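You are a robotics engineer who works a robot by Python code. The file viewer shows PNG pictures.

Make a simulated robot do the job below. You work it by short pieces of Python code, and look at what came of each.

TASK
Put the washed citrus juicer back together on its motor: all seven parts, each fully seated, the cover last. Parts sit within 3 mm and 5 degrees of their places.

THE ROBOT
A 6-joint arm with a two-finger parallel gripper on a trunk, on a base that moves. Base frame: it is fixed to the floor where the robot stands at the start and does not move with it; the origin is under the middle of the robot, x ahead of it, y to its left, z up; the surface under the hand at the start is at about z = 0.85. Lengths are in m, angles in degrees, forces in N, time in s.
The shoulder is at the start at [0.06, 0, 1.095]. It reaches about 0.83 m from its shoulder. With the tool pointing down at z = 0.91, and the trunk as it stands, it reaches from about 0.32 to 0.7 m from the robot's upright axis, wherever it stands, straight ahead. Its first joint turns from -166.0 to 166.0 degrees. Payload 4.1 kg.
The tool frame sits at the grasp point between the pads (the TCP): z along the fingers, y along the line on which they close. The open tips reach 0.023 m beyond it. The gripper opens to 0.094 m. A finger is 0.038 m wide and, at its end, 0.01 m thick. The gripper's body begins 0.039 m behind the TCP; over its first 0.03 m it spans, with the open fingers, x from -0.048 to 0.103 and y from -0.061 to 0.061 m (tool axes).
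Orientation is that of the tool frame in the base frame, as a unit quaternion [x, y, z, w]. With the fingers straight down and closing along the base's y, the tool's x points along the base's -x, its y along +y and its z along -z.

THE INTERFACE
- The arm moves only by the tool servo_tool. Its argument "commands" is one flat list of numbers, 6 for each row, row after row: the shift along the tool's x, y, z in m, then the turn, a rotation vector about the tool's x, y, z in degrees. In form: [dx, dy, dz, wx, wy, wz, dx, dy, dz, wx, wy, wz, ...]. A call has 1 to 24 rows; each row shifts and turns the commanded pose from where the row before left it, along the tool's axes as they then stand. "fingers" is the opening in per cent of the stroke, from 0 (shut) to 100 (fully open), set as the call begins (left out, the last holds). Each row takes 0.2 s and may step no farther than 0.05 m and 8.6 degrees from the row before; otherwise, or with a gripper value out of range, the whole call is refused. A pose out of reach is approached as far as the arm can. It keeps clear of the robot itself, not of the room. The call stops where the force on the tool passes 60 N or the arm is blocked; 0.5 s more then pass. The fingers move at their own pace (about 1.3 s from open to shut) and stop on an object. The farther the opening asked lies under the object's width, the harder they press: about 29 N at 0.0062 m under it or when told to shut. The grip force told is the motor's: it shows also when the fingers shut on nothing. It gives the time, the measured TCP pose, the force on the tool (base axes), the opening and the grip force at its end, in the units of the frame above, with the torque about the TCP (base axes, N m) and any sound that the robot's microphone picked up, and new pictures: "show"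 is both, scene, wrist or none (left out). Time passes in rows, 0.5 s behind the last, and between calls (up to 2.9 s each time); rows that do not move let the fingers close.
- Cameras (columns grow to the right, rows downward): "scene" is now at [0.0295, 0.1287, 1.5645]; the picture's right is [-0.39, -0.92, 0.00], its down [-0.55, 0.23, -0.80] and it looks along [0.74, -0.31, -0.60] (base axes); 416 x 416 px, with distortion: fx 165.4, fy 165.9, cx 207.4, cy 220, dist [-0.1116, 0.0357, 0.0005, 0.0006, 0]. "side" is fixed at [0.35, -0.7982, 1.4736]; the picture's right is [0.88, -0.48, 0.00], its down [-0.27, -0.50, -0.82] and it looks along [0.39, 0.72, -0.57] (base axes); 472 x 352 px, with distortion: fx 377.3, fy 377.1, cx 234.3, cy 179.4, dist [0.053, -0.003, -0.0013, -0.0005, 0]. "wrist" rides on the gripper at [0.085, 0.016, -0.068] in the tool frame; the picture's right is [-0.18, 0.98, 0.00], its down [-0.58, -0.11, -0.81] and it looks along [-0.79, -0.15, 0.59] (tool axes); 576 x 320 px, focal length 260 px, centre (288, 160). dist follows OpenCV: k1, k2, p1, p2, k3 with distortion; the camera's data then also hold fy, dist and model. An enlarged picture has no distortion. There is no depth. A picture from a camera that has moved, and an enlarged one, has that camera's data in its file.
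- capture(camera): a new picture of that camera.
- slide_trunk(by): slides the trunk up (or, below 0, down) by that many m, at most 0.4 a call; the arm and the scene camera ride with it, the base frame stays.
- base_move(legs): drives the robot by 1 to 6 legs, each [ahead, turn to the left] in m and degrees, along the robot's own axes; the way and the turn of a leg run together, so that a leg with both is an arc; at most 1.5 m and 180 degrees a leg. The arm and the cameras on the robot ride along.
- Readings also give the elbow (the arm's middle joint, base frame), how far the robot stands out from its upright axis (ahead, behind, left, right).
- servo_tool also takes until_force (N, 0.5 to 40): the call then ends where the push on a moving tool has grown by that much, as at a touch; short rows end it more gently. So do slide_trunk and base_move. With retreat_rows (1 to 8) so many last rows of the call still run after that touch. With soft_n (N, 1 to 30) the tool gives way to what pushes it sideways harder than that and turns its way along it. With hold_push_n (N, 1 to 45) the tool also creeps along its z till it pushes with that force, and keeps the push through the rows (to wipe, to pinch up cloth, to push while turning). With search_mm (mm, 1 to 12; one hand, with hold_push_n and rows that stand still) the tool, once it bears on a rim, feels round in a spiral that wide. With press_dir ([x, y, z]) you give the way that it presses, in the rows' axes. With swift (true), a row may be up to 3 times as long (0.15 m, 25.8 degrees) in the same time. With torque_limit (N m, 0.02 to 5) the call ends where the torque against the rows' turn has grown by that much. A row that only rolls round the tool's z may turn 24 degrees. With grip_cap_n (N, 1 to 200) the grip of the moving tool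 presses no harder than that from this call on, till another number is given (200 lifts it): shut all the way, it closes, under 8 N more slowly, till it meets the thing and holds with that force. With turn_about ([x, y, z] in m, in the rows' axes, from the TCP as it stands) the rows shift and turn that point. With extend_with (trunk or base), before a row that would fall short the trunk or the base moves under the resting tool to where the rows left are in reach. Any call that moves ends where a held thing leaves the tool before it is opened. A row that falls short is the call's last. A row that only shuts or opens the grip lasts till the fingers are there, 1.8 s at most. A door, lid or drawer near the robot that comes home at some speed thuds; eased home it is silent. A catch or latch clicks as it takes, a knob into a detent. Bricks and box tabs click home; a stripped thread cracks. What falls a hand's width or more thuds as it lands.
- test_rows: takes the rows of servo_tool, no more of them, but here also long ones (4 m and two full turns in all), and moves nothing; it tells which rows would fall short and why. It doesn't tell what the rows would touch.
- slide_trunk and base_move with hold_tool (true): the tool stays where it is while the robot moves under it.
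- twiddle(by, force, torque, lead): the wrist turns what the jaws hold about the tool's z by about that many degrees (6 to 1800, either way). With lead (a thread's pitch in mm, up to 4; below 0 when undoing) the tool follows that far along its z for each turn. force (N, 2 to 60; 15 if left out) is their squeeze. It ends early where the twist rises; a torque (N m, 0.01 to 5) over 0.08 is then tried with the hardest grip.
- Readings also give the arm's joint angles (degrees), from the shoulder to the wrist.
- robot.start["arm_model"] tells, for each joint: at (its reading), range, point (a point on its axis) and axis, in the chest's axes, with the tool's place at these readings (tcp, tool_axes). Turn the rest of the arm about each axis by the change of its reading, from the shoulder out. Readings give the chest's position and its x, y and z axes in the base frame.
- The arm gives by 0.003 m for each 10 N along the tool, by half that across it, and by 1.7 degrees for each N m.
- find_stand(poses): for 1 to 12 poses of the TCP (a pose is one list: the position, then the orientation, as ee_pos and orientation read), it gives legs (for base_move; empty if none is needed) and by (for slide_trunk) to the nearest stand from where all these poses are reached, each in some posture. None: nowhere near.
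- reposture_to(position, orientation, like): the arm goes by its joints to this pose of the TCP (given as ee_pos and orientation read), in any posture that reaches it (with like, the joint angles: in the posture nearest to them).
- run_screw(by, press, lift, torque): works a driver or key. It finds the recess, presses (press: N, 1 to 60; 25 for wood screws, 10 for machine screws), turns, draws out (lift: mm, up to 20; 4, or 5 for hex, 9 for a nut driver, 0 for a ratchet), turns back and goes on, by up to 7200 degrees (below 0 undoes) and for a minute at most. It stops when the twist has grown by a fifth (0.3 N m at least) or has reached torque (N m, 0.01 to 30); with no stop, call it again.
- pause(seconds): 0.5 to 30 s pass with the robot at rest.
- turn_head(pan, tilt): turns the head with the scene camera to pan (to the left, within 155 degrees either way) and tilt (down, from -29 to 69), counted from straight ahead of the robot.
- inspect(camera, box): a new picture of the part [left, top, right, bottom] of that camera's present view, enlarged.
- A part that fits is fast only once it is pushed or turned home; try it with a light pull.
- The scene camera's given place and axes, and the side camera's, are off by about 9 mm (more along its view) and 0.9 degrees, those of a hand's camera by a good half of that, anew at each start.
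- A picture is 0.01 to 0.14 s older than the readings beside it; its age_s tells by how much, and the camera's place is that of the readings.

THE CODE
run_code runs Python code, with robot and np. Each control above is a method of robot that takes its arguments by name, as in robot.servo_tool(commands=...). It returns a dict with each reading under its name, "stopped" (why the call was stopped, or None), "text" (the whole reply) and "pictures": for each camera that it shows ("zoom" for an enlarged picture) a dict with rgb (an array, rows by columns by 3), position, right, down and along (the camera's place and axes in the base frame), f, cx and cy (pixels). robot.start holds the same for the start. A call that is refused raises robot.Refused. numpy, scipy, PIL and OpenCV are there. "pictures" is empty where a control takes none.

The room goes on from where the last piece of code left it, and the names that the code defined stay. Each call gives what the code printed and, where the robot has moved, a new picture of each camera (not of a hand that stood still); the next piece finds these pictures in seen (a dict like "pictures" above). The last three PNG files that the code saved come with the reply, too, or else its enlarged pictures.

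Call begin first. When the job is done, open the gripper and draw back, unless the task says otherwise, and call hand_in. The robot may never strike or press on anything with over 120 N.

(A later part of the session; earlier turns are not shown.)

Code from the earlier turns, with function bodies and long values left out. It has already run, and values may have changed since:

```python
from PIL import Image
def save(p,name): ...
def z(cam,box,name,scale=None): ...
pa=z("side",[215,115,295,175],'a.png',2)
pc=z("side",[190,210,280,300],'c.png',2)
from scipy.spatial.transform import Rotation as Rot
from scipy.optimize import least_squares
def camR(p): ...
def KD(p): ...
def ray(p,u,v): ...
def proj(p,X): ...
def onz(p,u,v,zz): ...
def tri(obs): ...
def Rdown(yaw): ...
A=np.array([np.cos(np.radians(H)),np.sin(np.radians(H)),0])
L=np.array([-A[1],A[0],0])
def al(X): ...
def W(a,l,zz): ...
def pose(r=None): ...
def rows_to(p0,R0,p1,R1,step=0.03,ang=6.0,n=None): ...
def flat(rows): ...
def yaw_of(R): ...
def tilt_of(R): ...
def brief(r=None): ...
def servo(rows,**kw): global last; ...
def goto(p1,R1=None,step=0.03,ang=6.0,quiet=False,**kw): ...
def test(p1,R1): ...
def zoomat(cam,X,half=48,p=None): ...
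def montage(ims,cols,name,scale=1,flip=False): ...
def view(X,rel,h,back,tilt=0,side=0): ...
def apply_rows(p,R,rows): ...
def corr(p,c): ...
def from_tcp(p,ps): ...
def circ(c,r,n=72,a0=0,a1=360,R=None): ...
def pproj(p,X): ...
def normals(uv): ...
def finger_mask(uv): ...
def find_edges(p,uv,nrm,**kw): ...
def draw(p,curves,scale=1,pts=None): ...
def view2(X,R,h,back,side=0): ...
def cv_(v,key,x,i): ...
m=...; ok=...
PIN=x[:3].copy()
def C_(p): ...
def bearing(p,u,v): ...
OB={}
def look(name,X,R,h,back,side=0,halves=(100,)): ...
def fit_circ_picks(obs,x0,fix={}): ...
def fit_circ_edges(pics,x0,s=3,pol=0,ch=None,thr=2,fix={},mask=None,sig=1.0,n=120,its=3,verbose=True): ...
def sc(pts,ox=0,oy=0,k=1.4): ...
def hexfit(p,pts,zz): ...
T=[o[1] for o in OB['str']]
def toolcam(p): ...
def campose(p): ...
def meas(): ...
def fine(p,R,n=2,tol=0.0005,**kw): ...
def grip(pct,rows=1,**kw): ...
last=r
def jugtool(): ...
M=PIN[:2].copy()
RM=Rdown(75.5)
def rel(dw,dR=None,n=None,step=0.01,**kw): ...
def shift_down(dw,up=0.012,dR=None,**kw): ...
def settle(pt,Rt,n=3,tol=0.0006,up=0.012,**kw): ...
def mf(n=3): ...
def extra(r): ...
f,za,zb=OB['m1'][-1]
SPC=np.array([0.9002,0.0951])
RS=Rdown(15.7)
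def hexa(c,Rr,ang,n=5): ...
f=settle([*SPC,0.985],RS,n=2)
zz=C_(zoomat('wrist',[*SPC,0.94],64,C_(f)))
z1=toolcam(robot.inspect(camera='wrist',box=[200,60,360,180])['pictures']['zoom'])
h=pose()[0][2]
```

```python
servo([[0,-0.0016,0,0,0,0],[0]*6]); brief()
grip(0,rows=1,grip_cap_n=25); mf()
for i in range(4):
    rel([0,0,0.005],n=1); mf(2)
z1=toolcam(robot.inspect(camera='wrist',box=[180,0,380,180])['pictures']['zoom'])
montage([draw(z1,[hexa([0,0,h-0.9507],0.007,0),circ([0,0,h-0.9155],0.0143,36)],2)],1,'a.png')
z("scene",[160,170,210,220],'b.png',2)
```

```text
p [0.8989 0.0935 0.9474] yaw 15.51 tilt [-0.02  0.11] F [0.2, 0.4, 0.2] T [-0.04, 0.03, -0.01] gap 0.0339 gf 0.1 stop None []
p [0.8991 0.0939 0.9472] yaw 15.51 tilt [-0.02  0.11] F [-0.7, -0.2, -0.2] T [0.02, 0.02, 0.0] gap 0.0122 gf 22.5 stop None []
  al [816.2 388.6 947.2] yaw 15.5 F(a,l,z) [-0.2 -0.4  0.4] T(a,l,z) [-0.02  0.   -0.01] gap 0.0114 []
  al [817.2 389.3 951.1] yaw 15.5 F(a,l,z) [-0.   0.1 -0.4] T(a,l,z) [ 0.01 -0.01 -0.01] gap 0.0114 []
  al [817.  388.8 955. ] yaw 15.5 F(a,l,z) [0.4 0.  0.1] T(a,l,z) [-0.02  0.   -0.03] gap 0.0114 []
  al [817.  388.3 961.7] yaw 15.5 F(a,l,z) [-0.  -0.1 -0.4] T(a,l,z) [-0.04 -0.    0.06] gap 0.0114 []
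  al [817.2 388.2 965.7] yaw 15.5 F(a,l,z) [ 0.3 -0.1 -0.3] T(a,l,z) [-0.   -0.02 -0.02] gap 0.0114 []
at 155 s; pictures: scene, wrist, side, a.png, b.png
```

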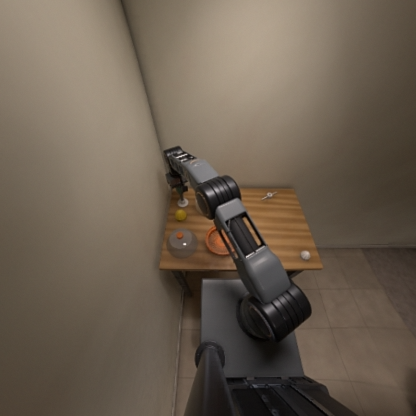

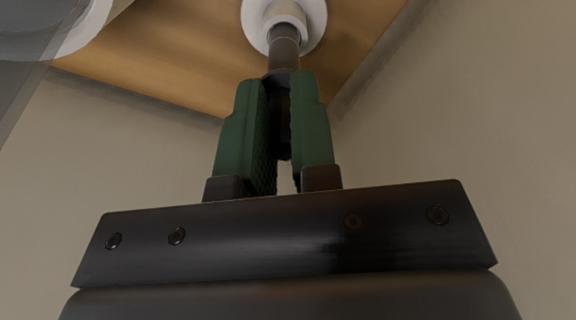

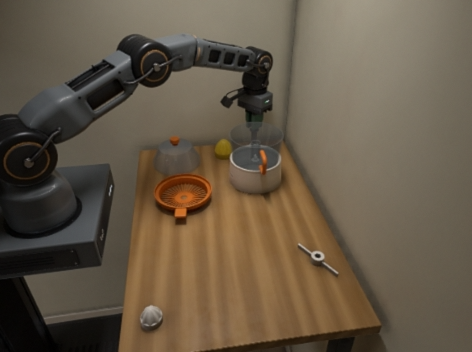

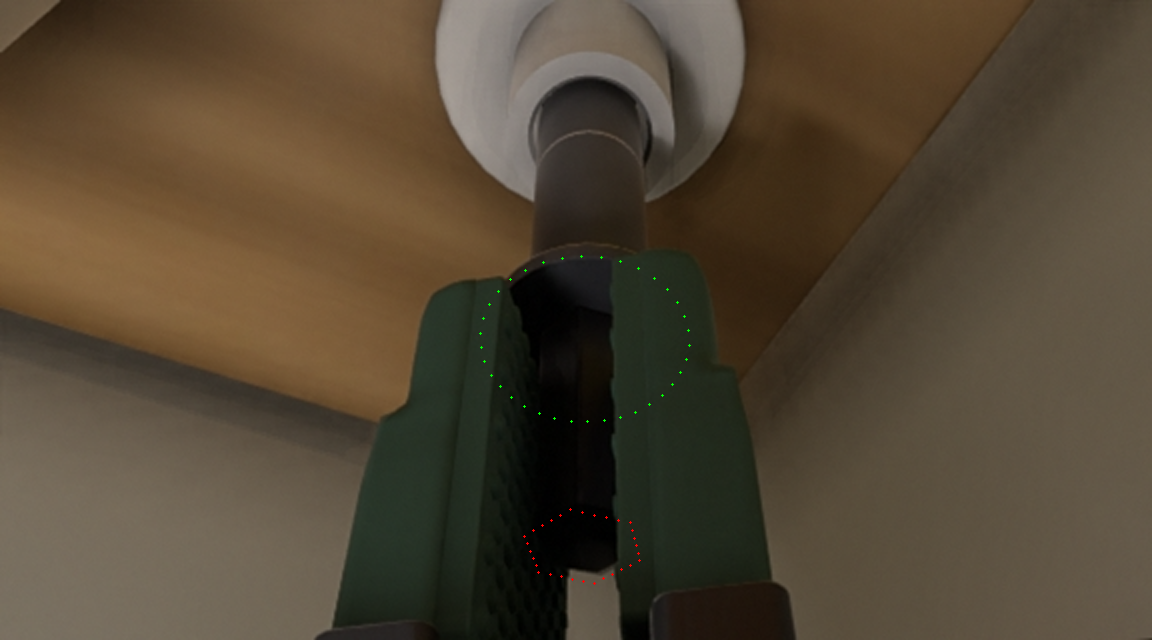

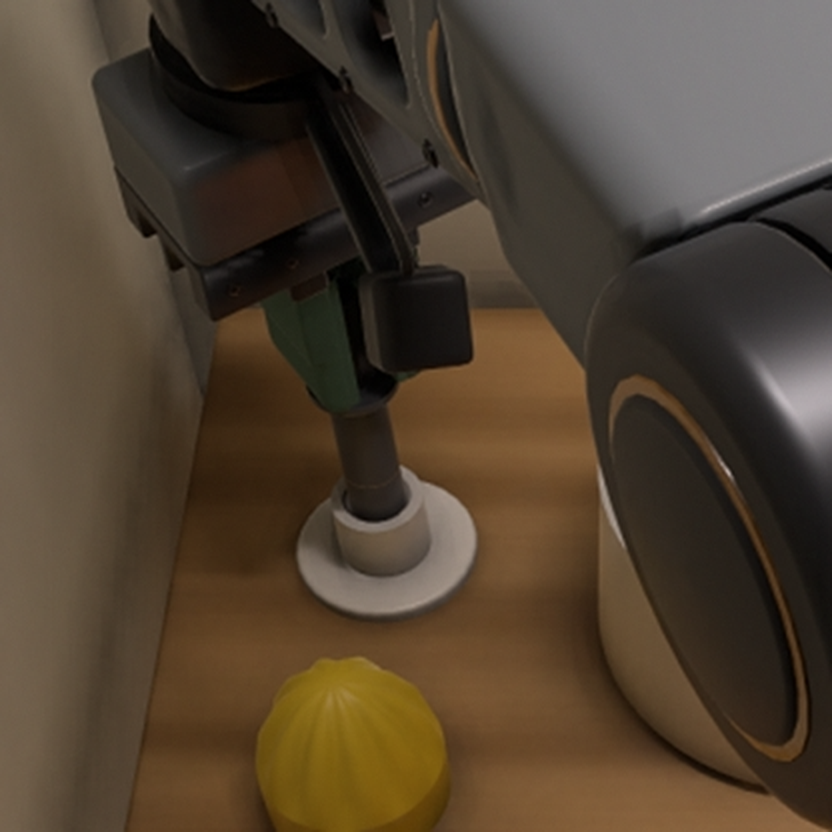

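```python
rel([0,0,0.03],step=0.006); brief()
goto([0.89,0.08,1.06],RS,step=0.02,quiet=True)
goto([0.88,0.07,1.125],RS,step=0.02,quiet=True)
RP=Rdown(-21)
goto([*M,1.125],RP,step=0.02)
goto([*M,1.10],RP,step=0.01)
f=settle([*M,1.085],RP,n=2)
z1=robot.inspect(camera='wrist',box=[215,0,360,80])['pictures']['zoom']
hb=0.947-0.854
montage([draw(toolcam(z1),[circ([0,0,hb],0.009,36),circ([0,0,0.947-0.9155],0.0143,36)],1.5),draw(C_(z1),[circ([*M,0.973],0.0134,36),circ([*M,0.973],0.0104,36)],1.5)],2,'a.png')
ps=z("side",[215,92,295,152],'b.png',2)
```

```text
p [0.8995 0.0924 0.9971] yaw 15.51 tilt [-0.02  0.11] F [-0.4, -0.1, 0.1] T [0.0, 0.0, 0.0] gap 0.0114 gf 22.5 stop None []
p [ 0.8249 -0.034   1.1247] yaw -21.09 tilt [0.38 0.16] F [-0.8, -0.5, -0.5] T [-0.01, 0.01, 0.01] gap 0.0114 gf 22.2 stop None []
p [ 0.8263 -0.0349  1.1003] yaw -20.98 tilt [-0.27 -0.18] F [0.8, 0.3, 0.1] T [0.02, 0.01, -0.01] gap 0.0114 gf 22.9 stop None []
 settle err al [ 0.5  0.4 14.8] deg [-0.18  0.29  0.03]
 settle err al [-1.   0.2 -1.1] deg [-0.14  0.35 -0.07]
 settle err al [ 0.2 -0.3 -0.2] deg [-0.1   0.33  0.04]
at 165 s; pictures: scene, wrist, side, a.png, b.png
```

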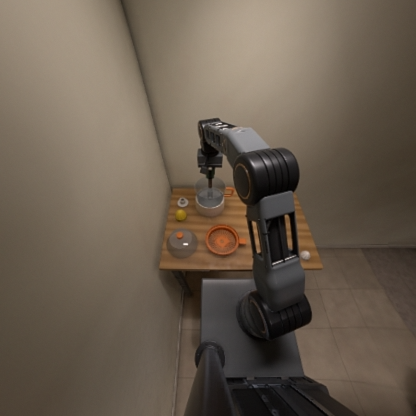

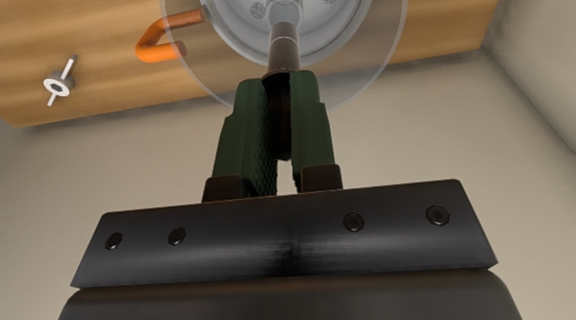

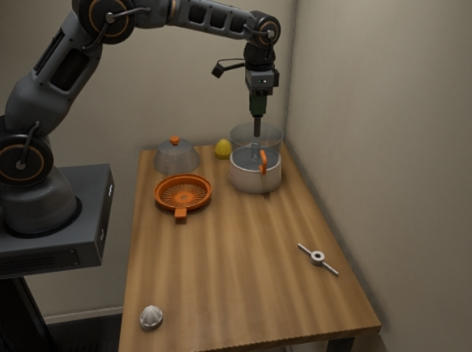

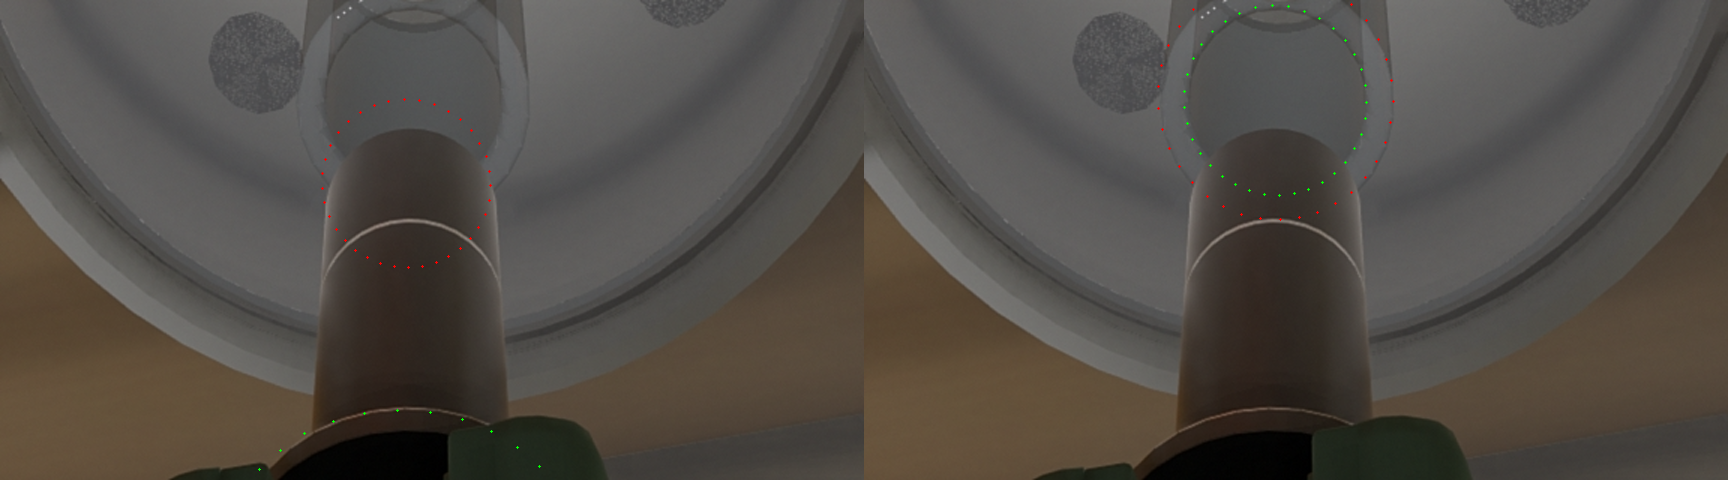

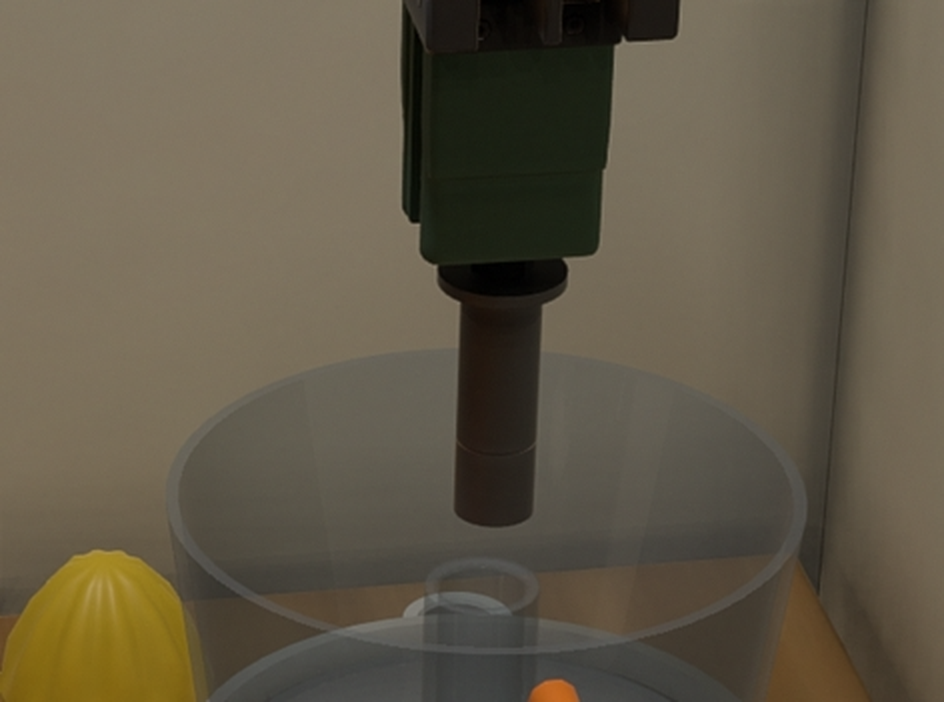

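```python
def corr2(p,c):
    q=dict(p); Rc=Rot.from_matrix(camR(p).T); q['position']=np.array(p['position'])+c[:3]
    q['right'],q['down'],q['along']=(Rc*Rot.from_rotvec(c[3:6])).as_matrix().T; return q
pstr=z("side",[150,170,230,230],'c.png',2)
pst=z("side",[280,228,360,288],'d.png',2)
psm=z("side",[111,288,191,348],'e.png',2)
montage([pst,psm],2,'a.png',1.5)
obs=[(pa,(479/2,465/2),PIN,3),(pa,(464/2,107/2),[0.9002,0.0951,0.9527],2),(pa,(793/2,285/2),[1.0318,0.1173,0.85],0.5),(pc,(439/2,348/2),[0.6004,-0.3086,0.905],1),(pstr,(400/2,319/2),[0.6127,-0.0178,0.852],1)]
cs=np.zeros(6)
for it in range(3):
    def res(c):
        out=[(pproj(corr2(p,c),X)[0]-uv)*w for p,uv,X,w in obs]
        if it>0: out.append(0.3*np.sum((pproj(corr2(pa,c),circ([*M,0.9259],0.0703,120))-m)*nn,1)[ok])
        return np.r_[np.concatenate(out),c[:3]/0.009,c[3:]/np.radians(0.9)]
    s=least_squares(res,cs,x_scale=1e-3,loss='soft_l1'); cs=s.x
    uv=pproj(corr2(pa,cs),circ([*M,0.9259],0.0703,120)); nn=normals(uv); m,ok,g=find_edges(pa,uv,nn,s=3,pol=-1); ok&=g>8
    print(cs[:3]*1000,np.degrees(cs[3:]),np.round(s.fun[:10],1))
SCAL=cs.copy()
def S_(p): return corr2(p,SCAL)
pS=S_(ps); pW=C_(z1)
# foot circle: wrist near edge + silhouettes, side near edge + silhouettes
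foot=fit_circ_picks([(pW,sc([(412,128),(370,140),(455,141),(340,170),(483,170)],0,0,1.5)),(pS,sc([(494,527),(470,522),(518,522),(454,505),(534,505)],0,0,2))],[*M,0.992,0.009]); print('foot',foot, al(foot[0][:3])*1000,'pin',al(PIN)*1000)
print('seam',fit_circ_picks([(pW,sc([(411,220),(366,232),(456,233),(335,262),(488,262)],0,0,1.5)),(pS,sc([(496,455),(472,451),(520,451)],0,0,2))],[*M,1.01,0.009]))
print('collar bottom',fit_circ_picks([(pW,sc([(411,408),(340,421),(480,424),(290,455)],0,0,1.5)),(pS,sc([(503,308),(438,281),(568,279),(465,300),(540,300)],0,0,2))],[*M,1.05,0.014]))
print('tube',fit_circ_picks([(pW,sc([(297,100),(529,100),(330,15),(500,15),(312,155),(514,155)],0,0,1.5)),(pS,sc([(425,584),(539,584),(482,557),(482,612)],0,0,2))],[*M,0.973,0.013]))
print(meas()[0])
```

```text
[-9.896   5.4201  8.1593] [-0.084   0.3306 -0.0678] [-0.3 -0.3  0.1  0.1  1.3  2.9  0.1  0.4  0.3 -0. ]
[-7.0893  6.6548  6.5843] [-0.0781  0.2281  0.0603] [-0.1 -1.1  0.1 -1.3  1.8  2.5 -0.1  1.9 -0.3  1.3]
[-7.085   6.6678  6.5696] [-0.0778  0.2282  0.0606] [-0.1 -1.1  0.1 -1.3  1.8  2.5 -0.1  1.9 -0.3  1.3]
foot (array([ 0.8272, -0.0359,  0.9946,  0.0089]), array([-0. , -0.2, -0.1, -0.2, -0.1,  0.4,  0.2, -0.4,  0.3,  0.2])) [791.7499 242.335  994.5907] pin [790.3595 242.4963 934.2516]
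seam (array([ 0.827 , -0.0355,  1.0123,  0.0083]), array([-0.1, -0.1, -0.1,  0.1,  0.2, -0. ,  0.2, -0.1]))
collar bottom (array([ 0.8273, -0.0353,  1.0516,  0.0142]), array([ 0.1,  0. , -0.2, -0.3,  0.8,  0.2,  0.3, -0.1, -0.8]))
tube (array([ 0.8254, -0.0347,  0.9744,  0.0131]), array([ 0.1,  0. , -0.2,  0.2,  0.1, -0.1,  0.1,  0.1, -0.2, -0.2]))
[ 0.8261 -0.0356  1.0848]
at 165 s; pictures: d.png, e.png, a.png
```

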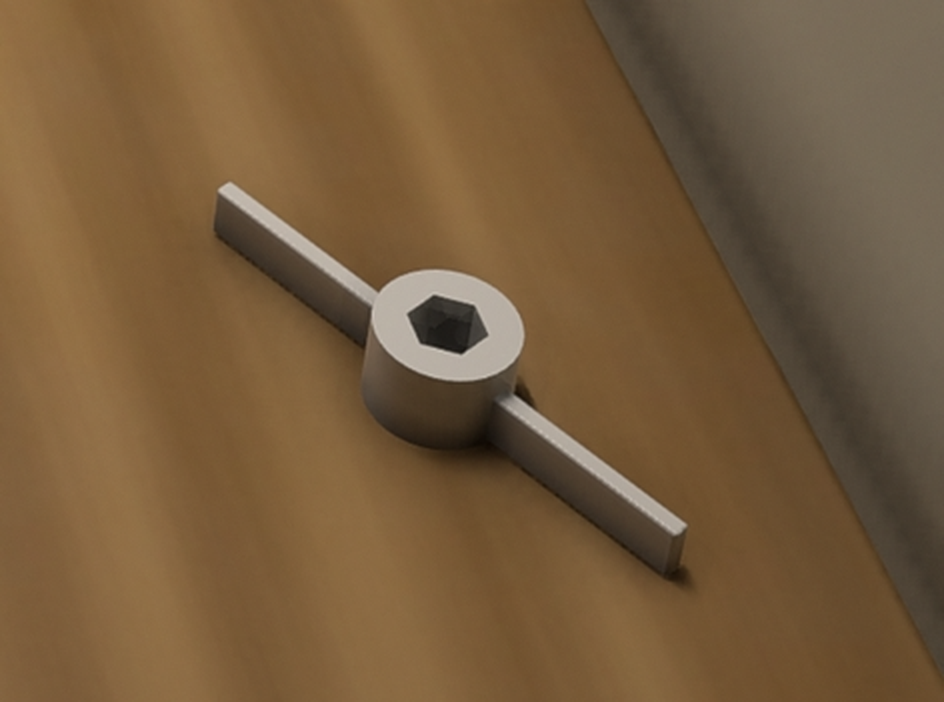

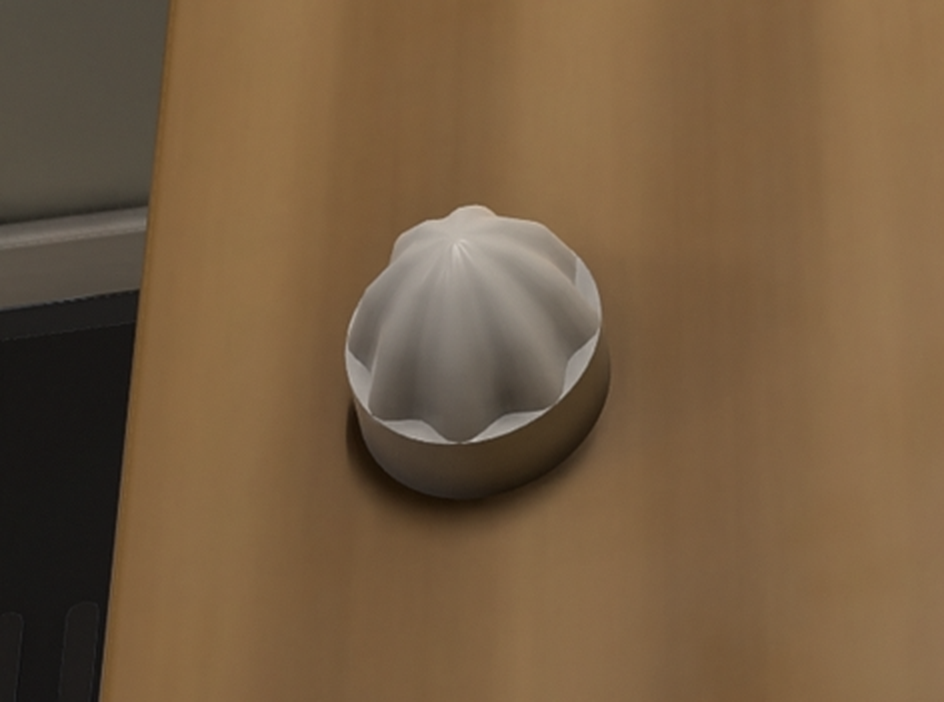

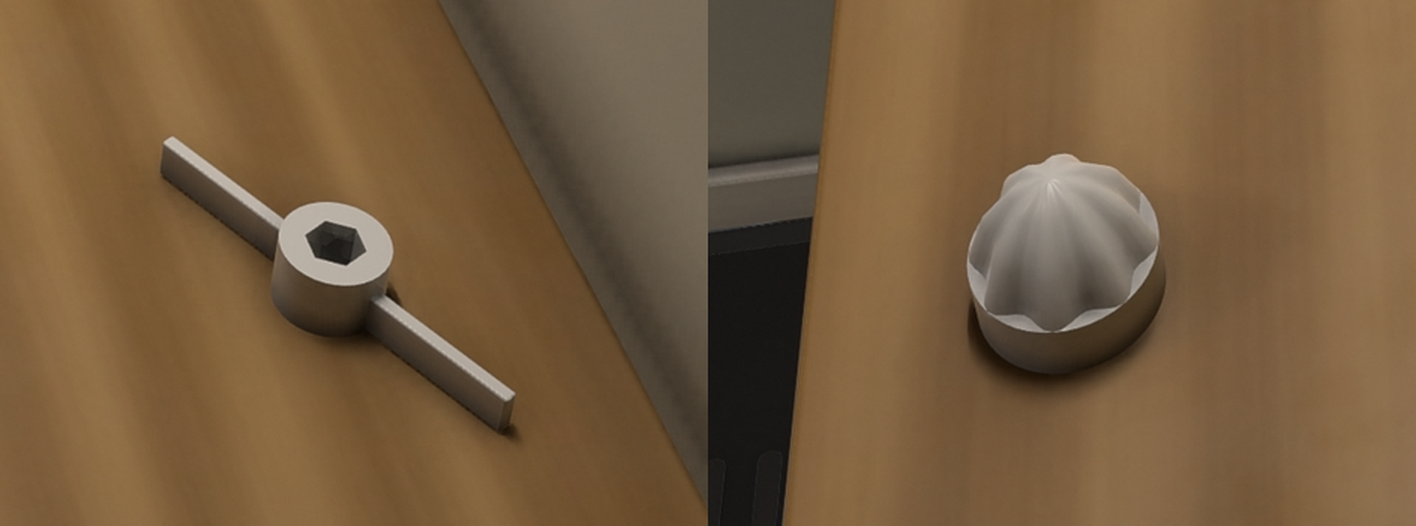

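```python
shift_down(-0.0016*A+[0,0,-0.017],up=0.004); brief()
def pair(wbox,sbox,curw=[],curs=[],k=2):
    pw=C_(robot.inspect(camera='wrist',box=wbox)['pictures']['zoom']); psd=S_(robot.inspect(camera='side',box=sbox)['pictures']['zoom'])
    Image.fromarray(draw(pw,curw,k)).save('a.png'); Image.fromarray(draw(psd,curs,k)).save('b.png')
    return pw,psd
axis=np.array([[*M,zz] for zz in np.arange(0.92,1.08,0.004)])
pw,psd=pair([235,0,331,54],[215,107,295,167],[axis],[axis])
```

```text
p [ 0.825  -0.0357  1.0676] yaw -20.98 tilt [-0.27 -0.18] F [0.4, -0.7, -0.6] T [0.05, 0.03, 0.01] gap 0.0114 gf 22.6 stop None []
at 166 s; pictures: scene, wrist, side, a.png, b.png
```

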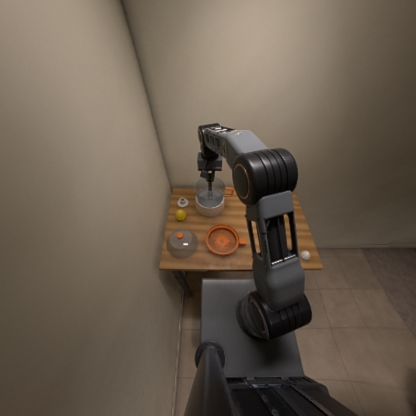

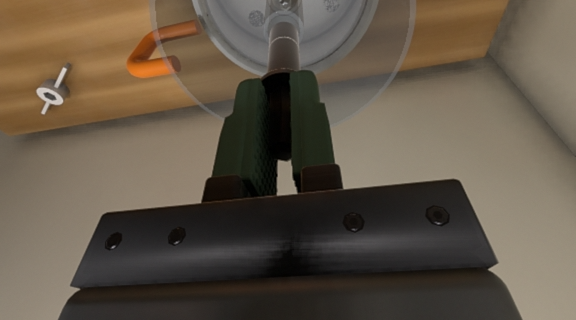

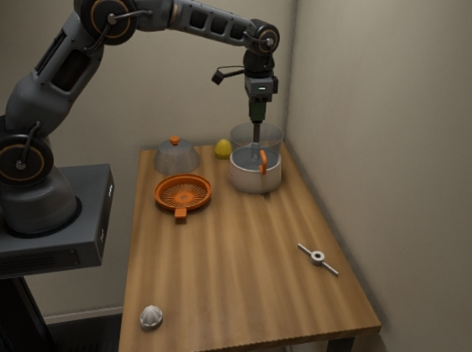

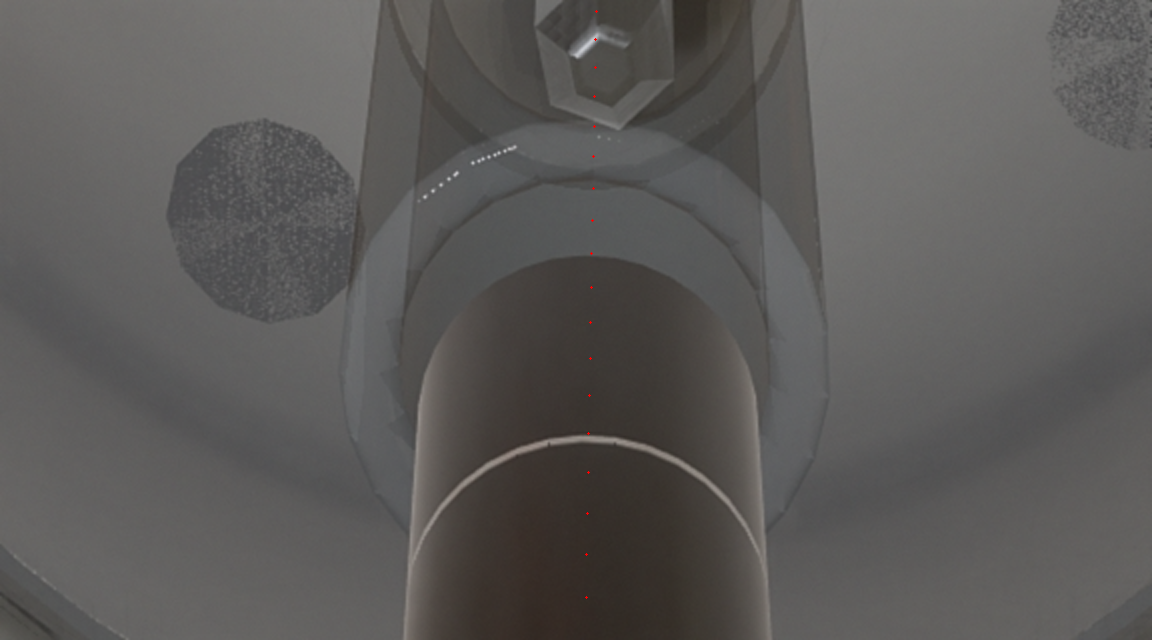

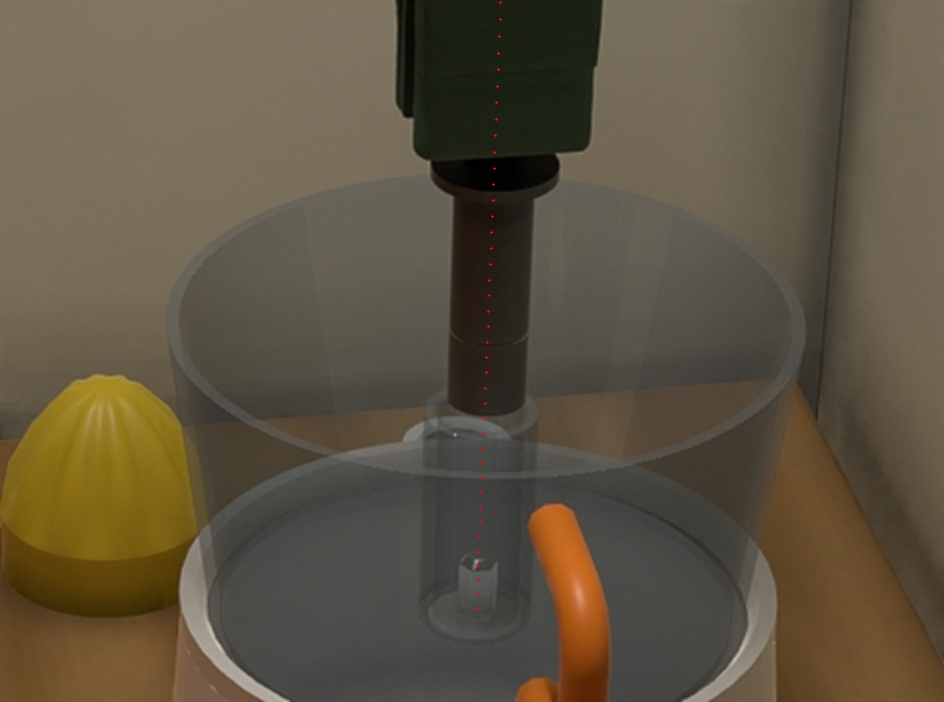

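```python
rel([0,0,-0.041],step=0.003,until_force=4); print(extra(last)); mf()
pw,psd=pair([235,0,331,54],[215,117,295,177],[axis],[axis])
```

```text
[]
  al [ 788.7  241.1 1027.6] yaw -21.0 F(a,l,z) [-0.1  0.  -0.1] T(a,l,z) [0.02 0.02 0.  ] gap 0.0114 []
at 170 s; pictures: scene, wrist, side, a.png, b.png
```

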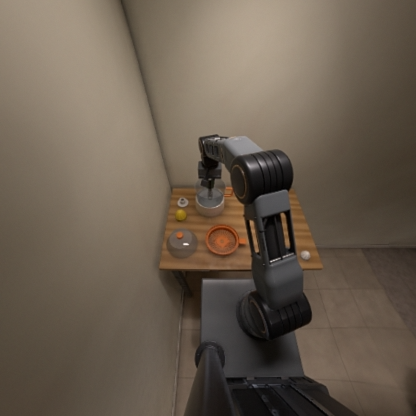

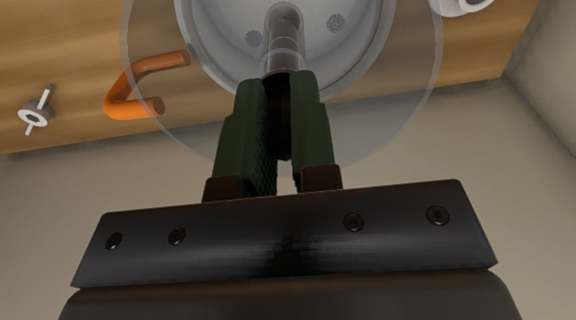

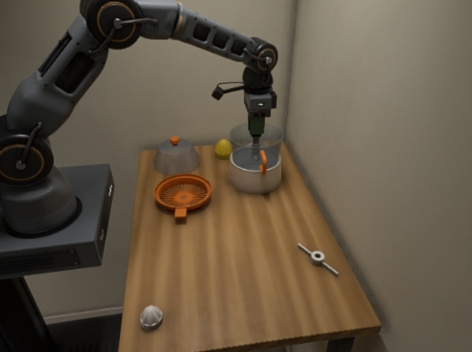

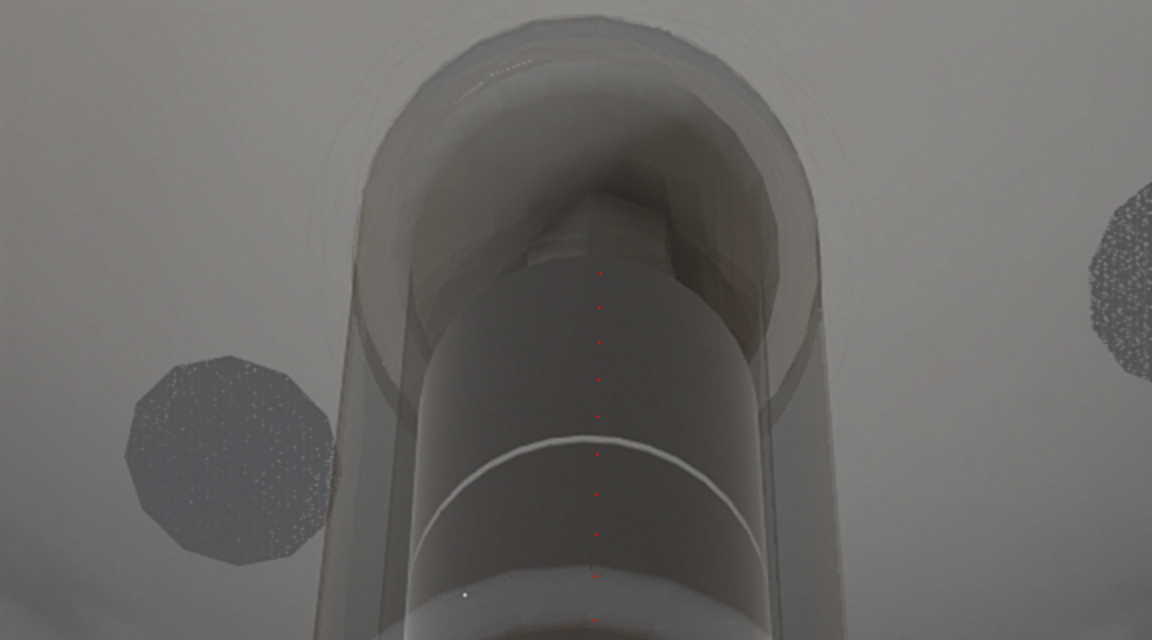

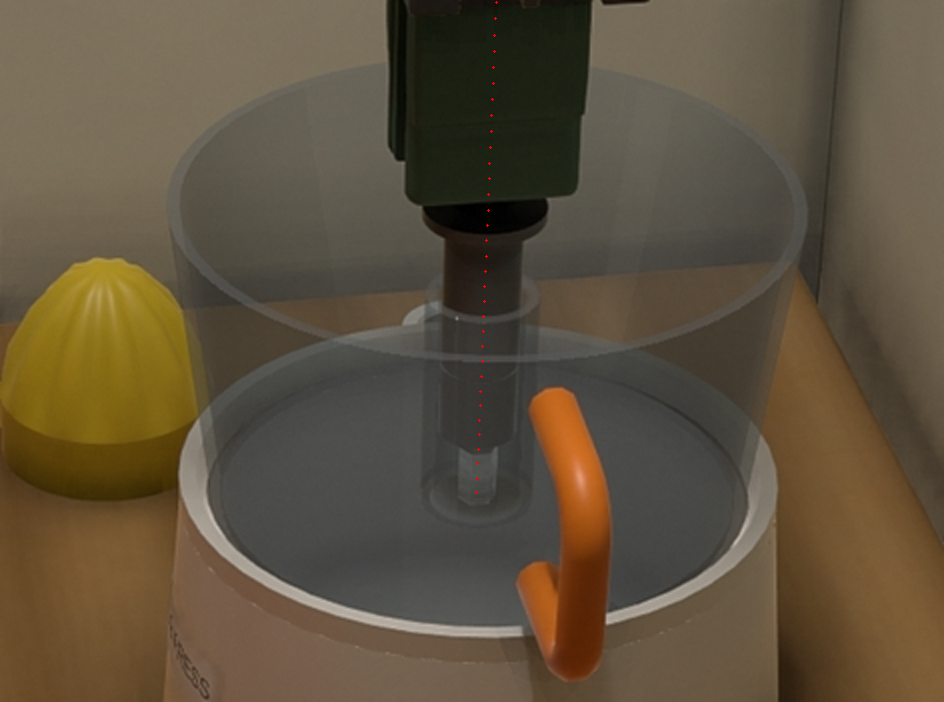

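```python
rel(0.0003*A+0.0004*L+[0,0,-0.022],step=0.0015,until_force=4); print(extra(last)); mf()
pw,psd=pair([235,0,331,54],[215,117,295,177],[axis],[axis])
```

```text
["stopped in row 15: the force on the tool changed by as much as was asked; the commanded pose now lies on the row's line, as far along as the tool got"]
  al [ 789.4  241.8 1009. ] yaw -21.0 F(a,l,z) [ 0.  -0.4  0.7] T(a,l,z) [-0.03 -0.03 -0.01] gap 0.0114 []
at 174 s; pictures: scene, wrist, side, a.png, b.png
```

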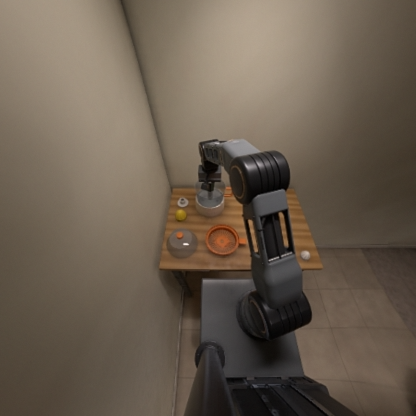

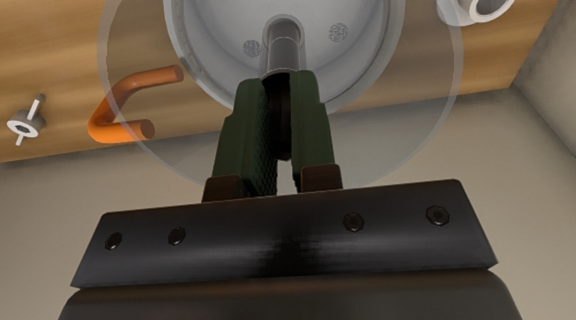

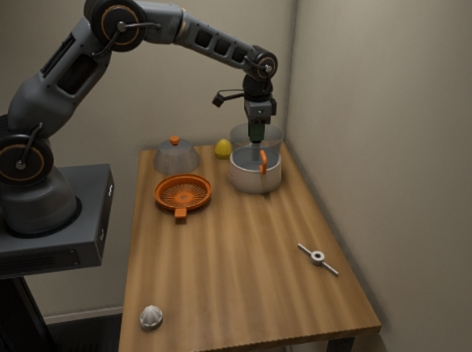

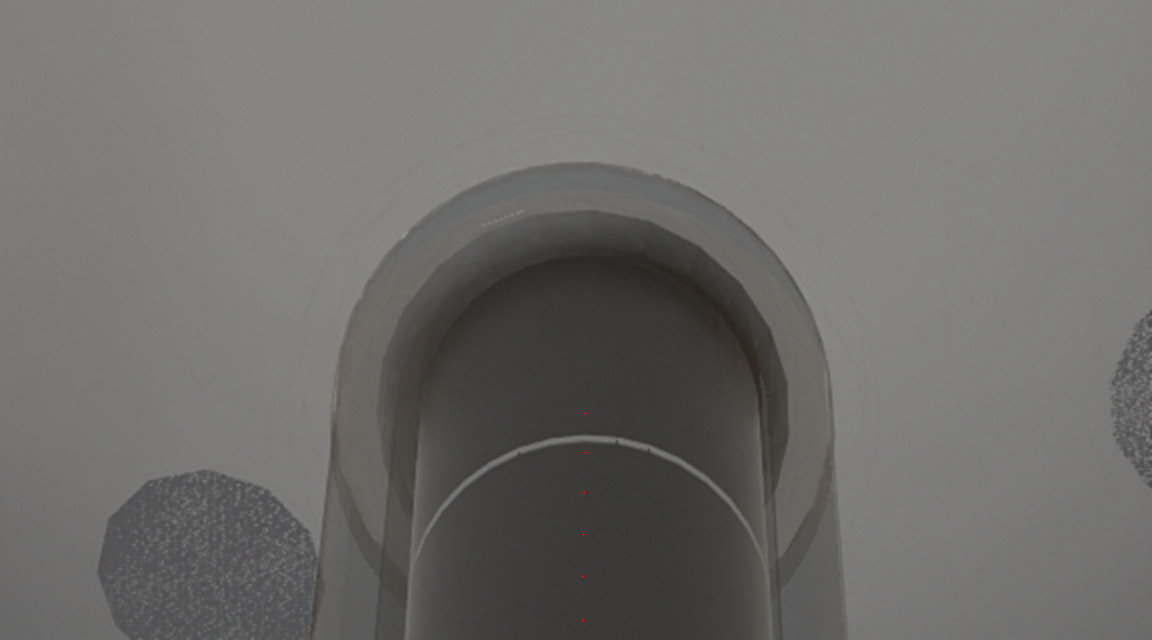

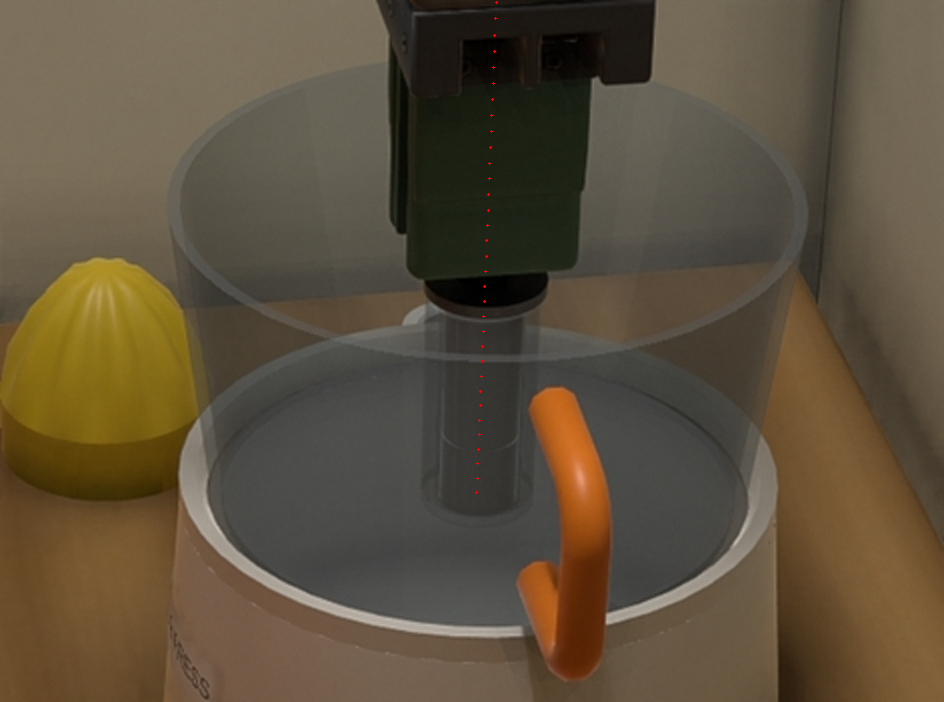

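```python
grip(35,rows=2)
rel([0,0,0.06],step=0.015); brief()
look('m2',[*M,1.0],RP,0.10,0.06,halves=(140,56))
look('m2',[*M,1.0],Rdown(70),0.10,0.06,halves=(140,56))
cur=[hexa([*M,1.0128],0.007,39),circ([*M,0.9775],0.0143,36),circ([*M,0.998],0.0726,90)]
montage([draw(k,cur,1.5) for o in OB['m2'] for k in o[1:]],2,'a.png')
z("side",[215,112,295,172],'b.png',2)
```

```text
p [ 0.8249 -0.0355  1.0089] yaw -20.98 tilt [-0.27 -0.18] F [0.2, -0.7, 0.4] T [-0.03, -0.01, 0.02] gap 0.0326 gf 0.1 stop None []
p [ 0.826  -0.0357  1.0716] yaw -20.98 tilt [-0.27 -0.18] F [-0.1, -0.2, 0.7] T [0.02, 0.01, 0.03] gap 0.0326 gf 0.1 stop None []
p [ 0.7686 -0.015   1.0983] yaw -20.87 tilt [0.06 0.34] F [0.0, 0.3, -0.1] T [0.02, -0.02, -0.01] gap 0.0326 gf 0.1 stop None []
p [ 0.8057 -0.0898  1.1001] yaw 70.21 tilt [ 0.13 -0.19] F [-0.4, -0.2, 0.0] T [-0.03, 0.02, 0.02] gap 0.0326 gf 0.0 stop None []
at 182 s; pictures: scene, wrist, side, a.png, b.png
```

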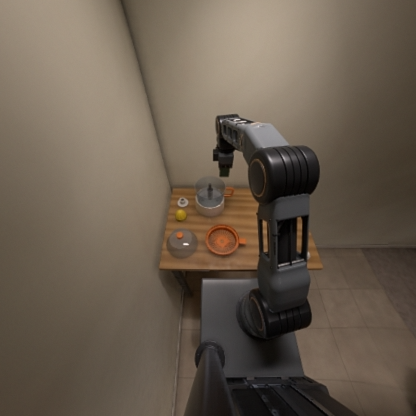

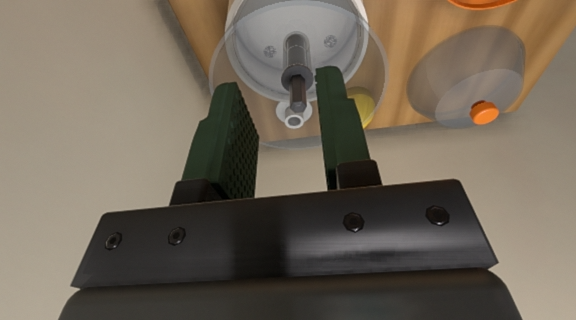

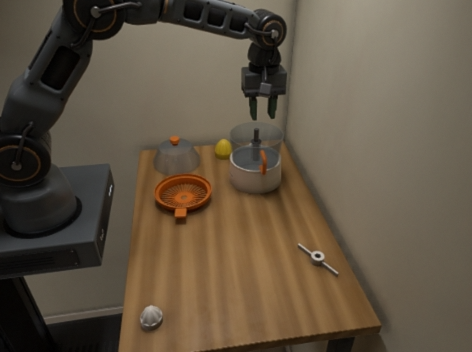

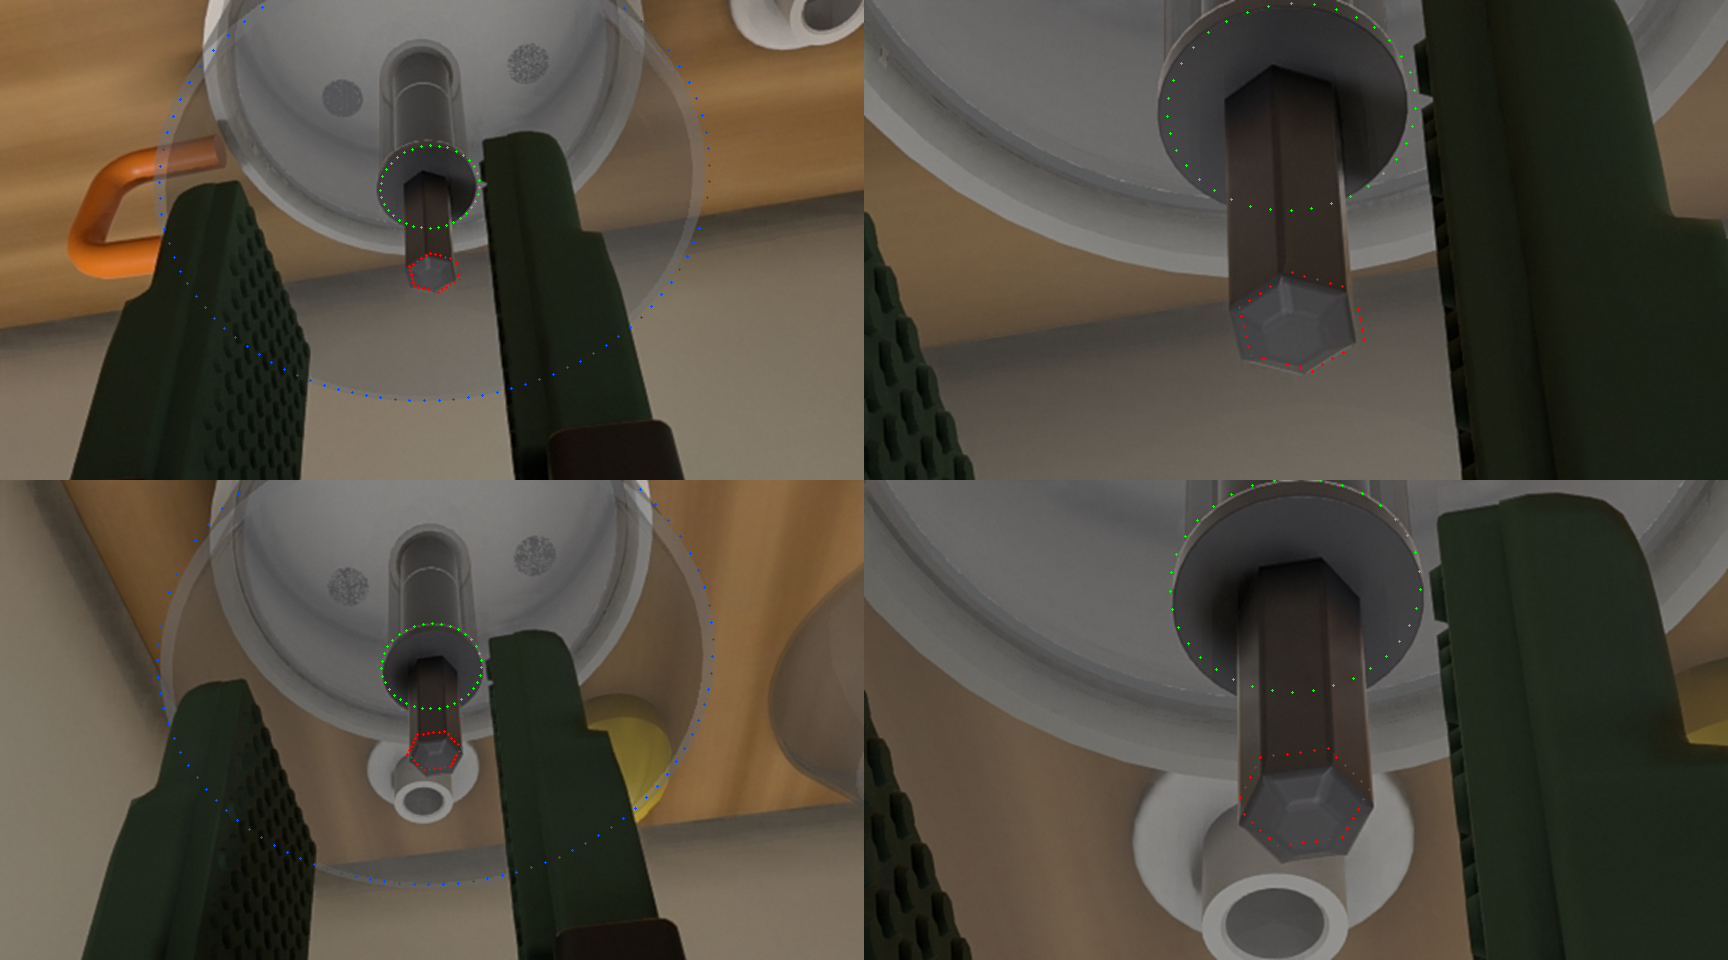

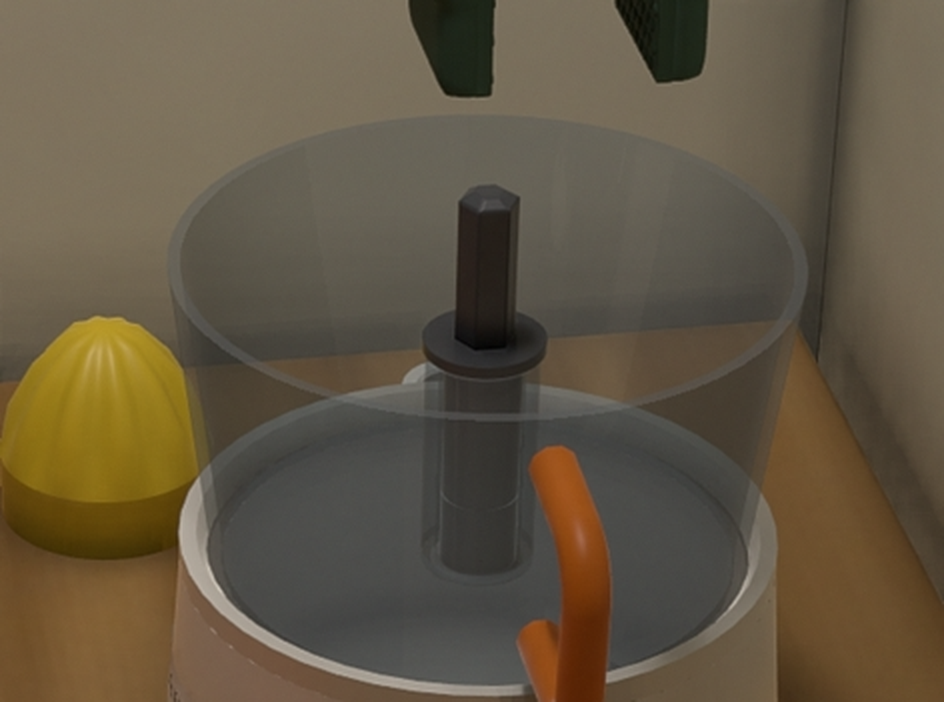

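```python
SRC=np.array([0.6127,-0.0178])
for zt in [0.876,0.879]:
    P1=np.array([onz(S_(pstr),*uv,zt) for uv in sc([(302,448),(428,448),(421,541),(294,543)],k=2)])
    P2=np.array([onz(T[1],*uv,zt) for uv in sc([(1026,142),(1016,207),(934,188),(937,124)],806)])
    for P in (P1,P2):
        c=P.mean(0); print(zt,c,np.linalg.norm(c[:2]-SRC),np.degrees(np.arctan2(*(c[:2]-SRC)[::-1])),np.linalg.norm(P-np.roll(P,1,0),axis=1))
c=P1.mean(0); th=np.degrees(np.arctan2(*(c[:2]-SRC)[::-1]))
RT=Rdown(th+180)
U=np.array([np.cos(np.radians(th)),np.sin(np.radians(th))])
goto([*(SRC+0.10*U),1.08],RT,fingers=55,quiet=True)
goto([*(SRC+0.085*U),0.99],RT,step=0.02)
servo([[0]*6]*2)
f=C_(robot.capture(camera='wrist')['pictures']['wrist'])
zz=C_(robot.inspect(camera='wrist',box=[170,0,410,140])['pictures']['zoom'])
montage([draw(zz,[circ([*SRC,0.852],0.0092,24),circ([*SRC,0.879],0.0758,90),np.array([[*(SRC+r_*U),0.879] for r_ in np.arange(0.076,0.115,0.004)])],2)],1,'a.png')
```

```text
0.876 [ 0.5724 -0.0988  0.876 ] 0.09048985917544623 -116.45248730595658 [0.0312 0.027  0.0305 0.0265]
0.876 [ 0.5736 -0.0983  0.876 ] 0.08950815589225923 -115.91374752729317 [0.0286 0.0254 0.0283 0.0239]
0.879 [ 0.5713 -0.1023  0.879 ] 0.0940783892679187 -116.1406302378898 [0.031  0.0269 0.0304 0.0263]
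0.879 [ 0.572  -0.0972  0.879 ] 0.08924314693559768 -117.16881147000682 [0.0283 0.0251 0.028  0.0236]
p [ 0.5756 -0.0962  0.9912] yaw 64.01 tilt [0.04 0.16] F [-0.7, 0.2, 0.1] T [-0.01, 0.03, 0.03] gap 0.0514 gf 0.0 stop None []
at 186 s; pictures: scene, wrist, side, a.png
```

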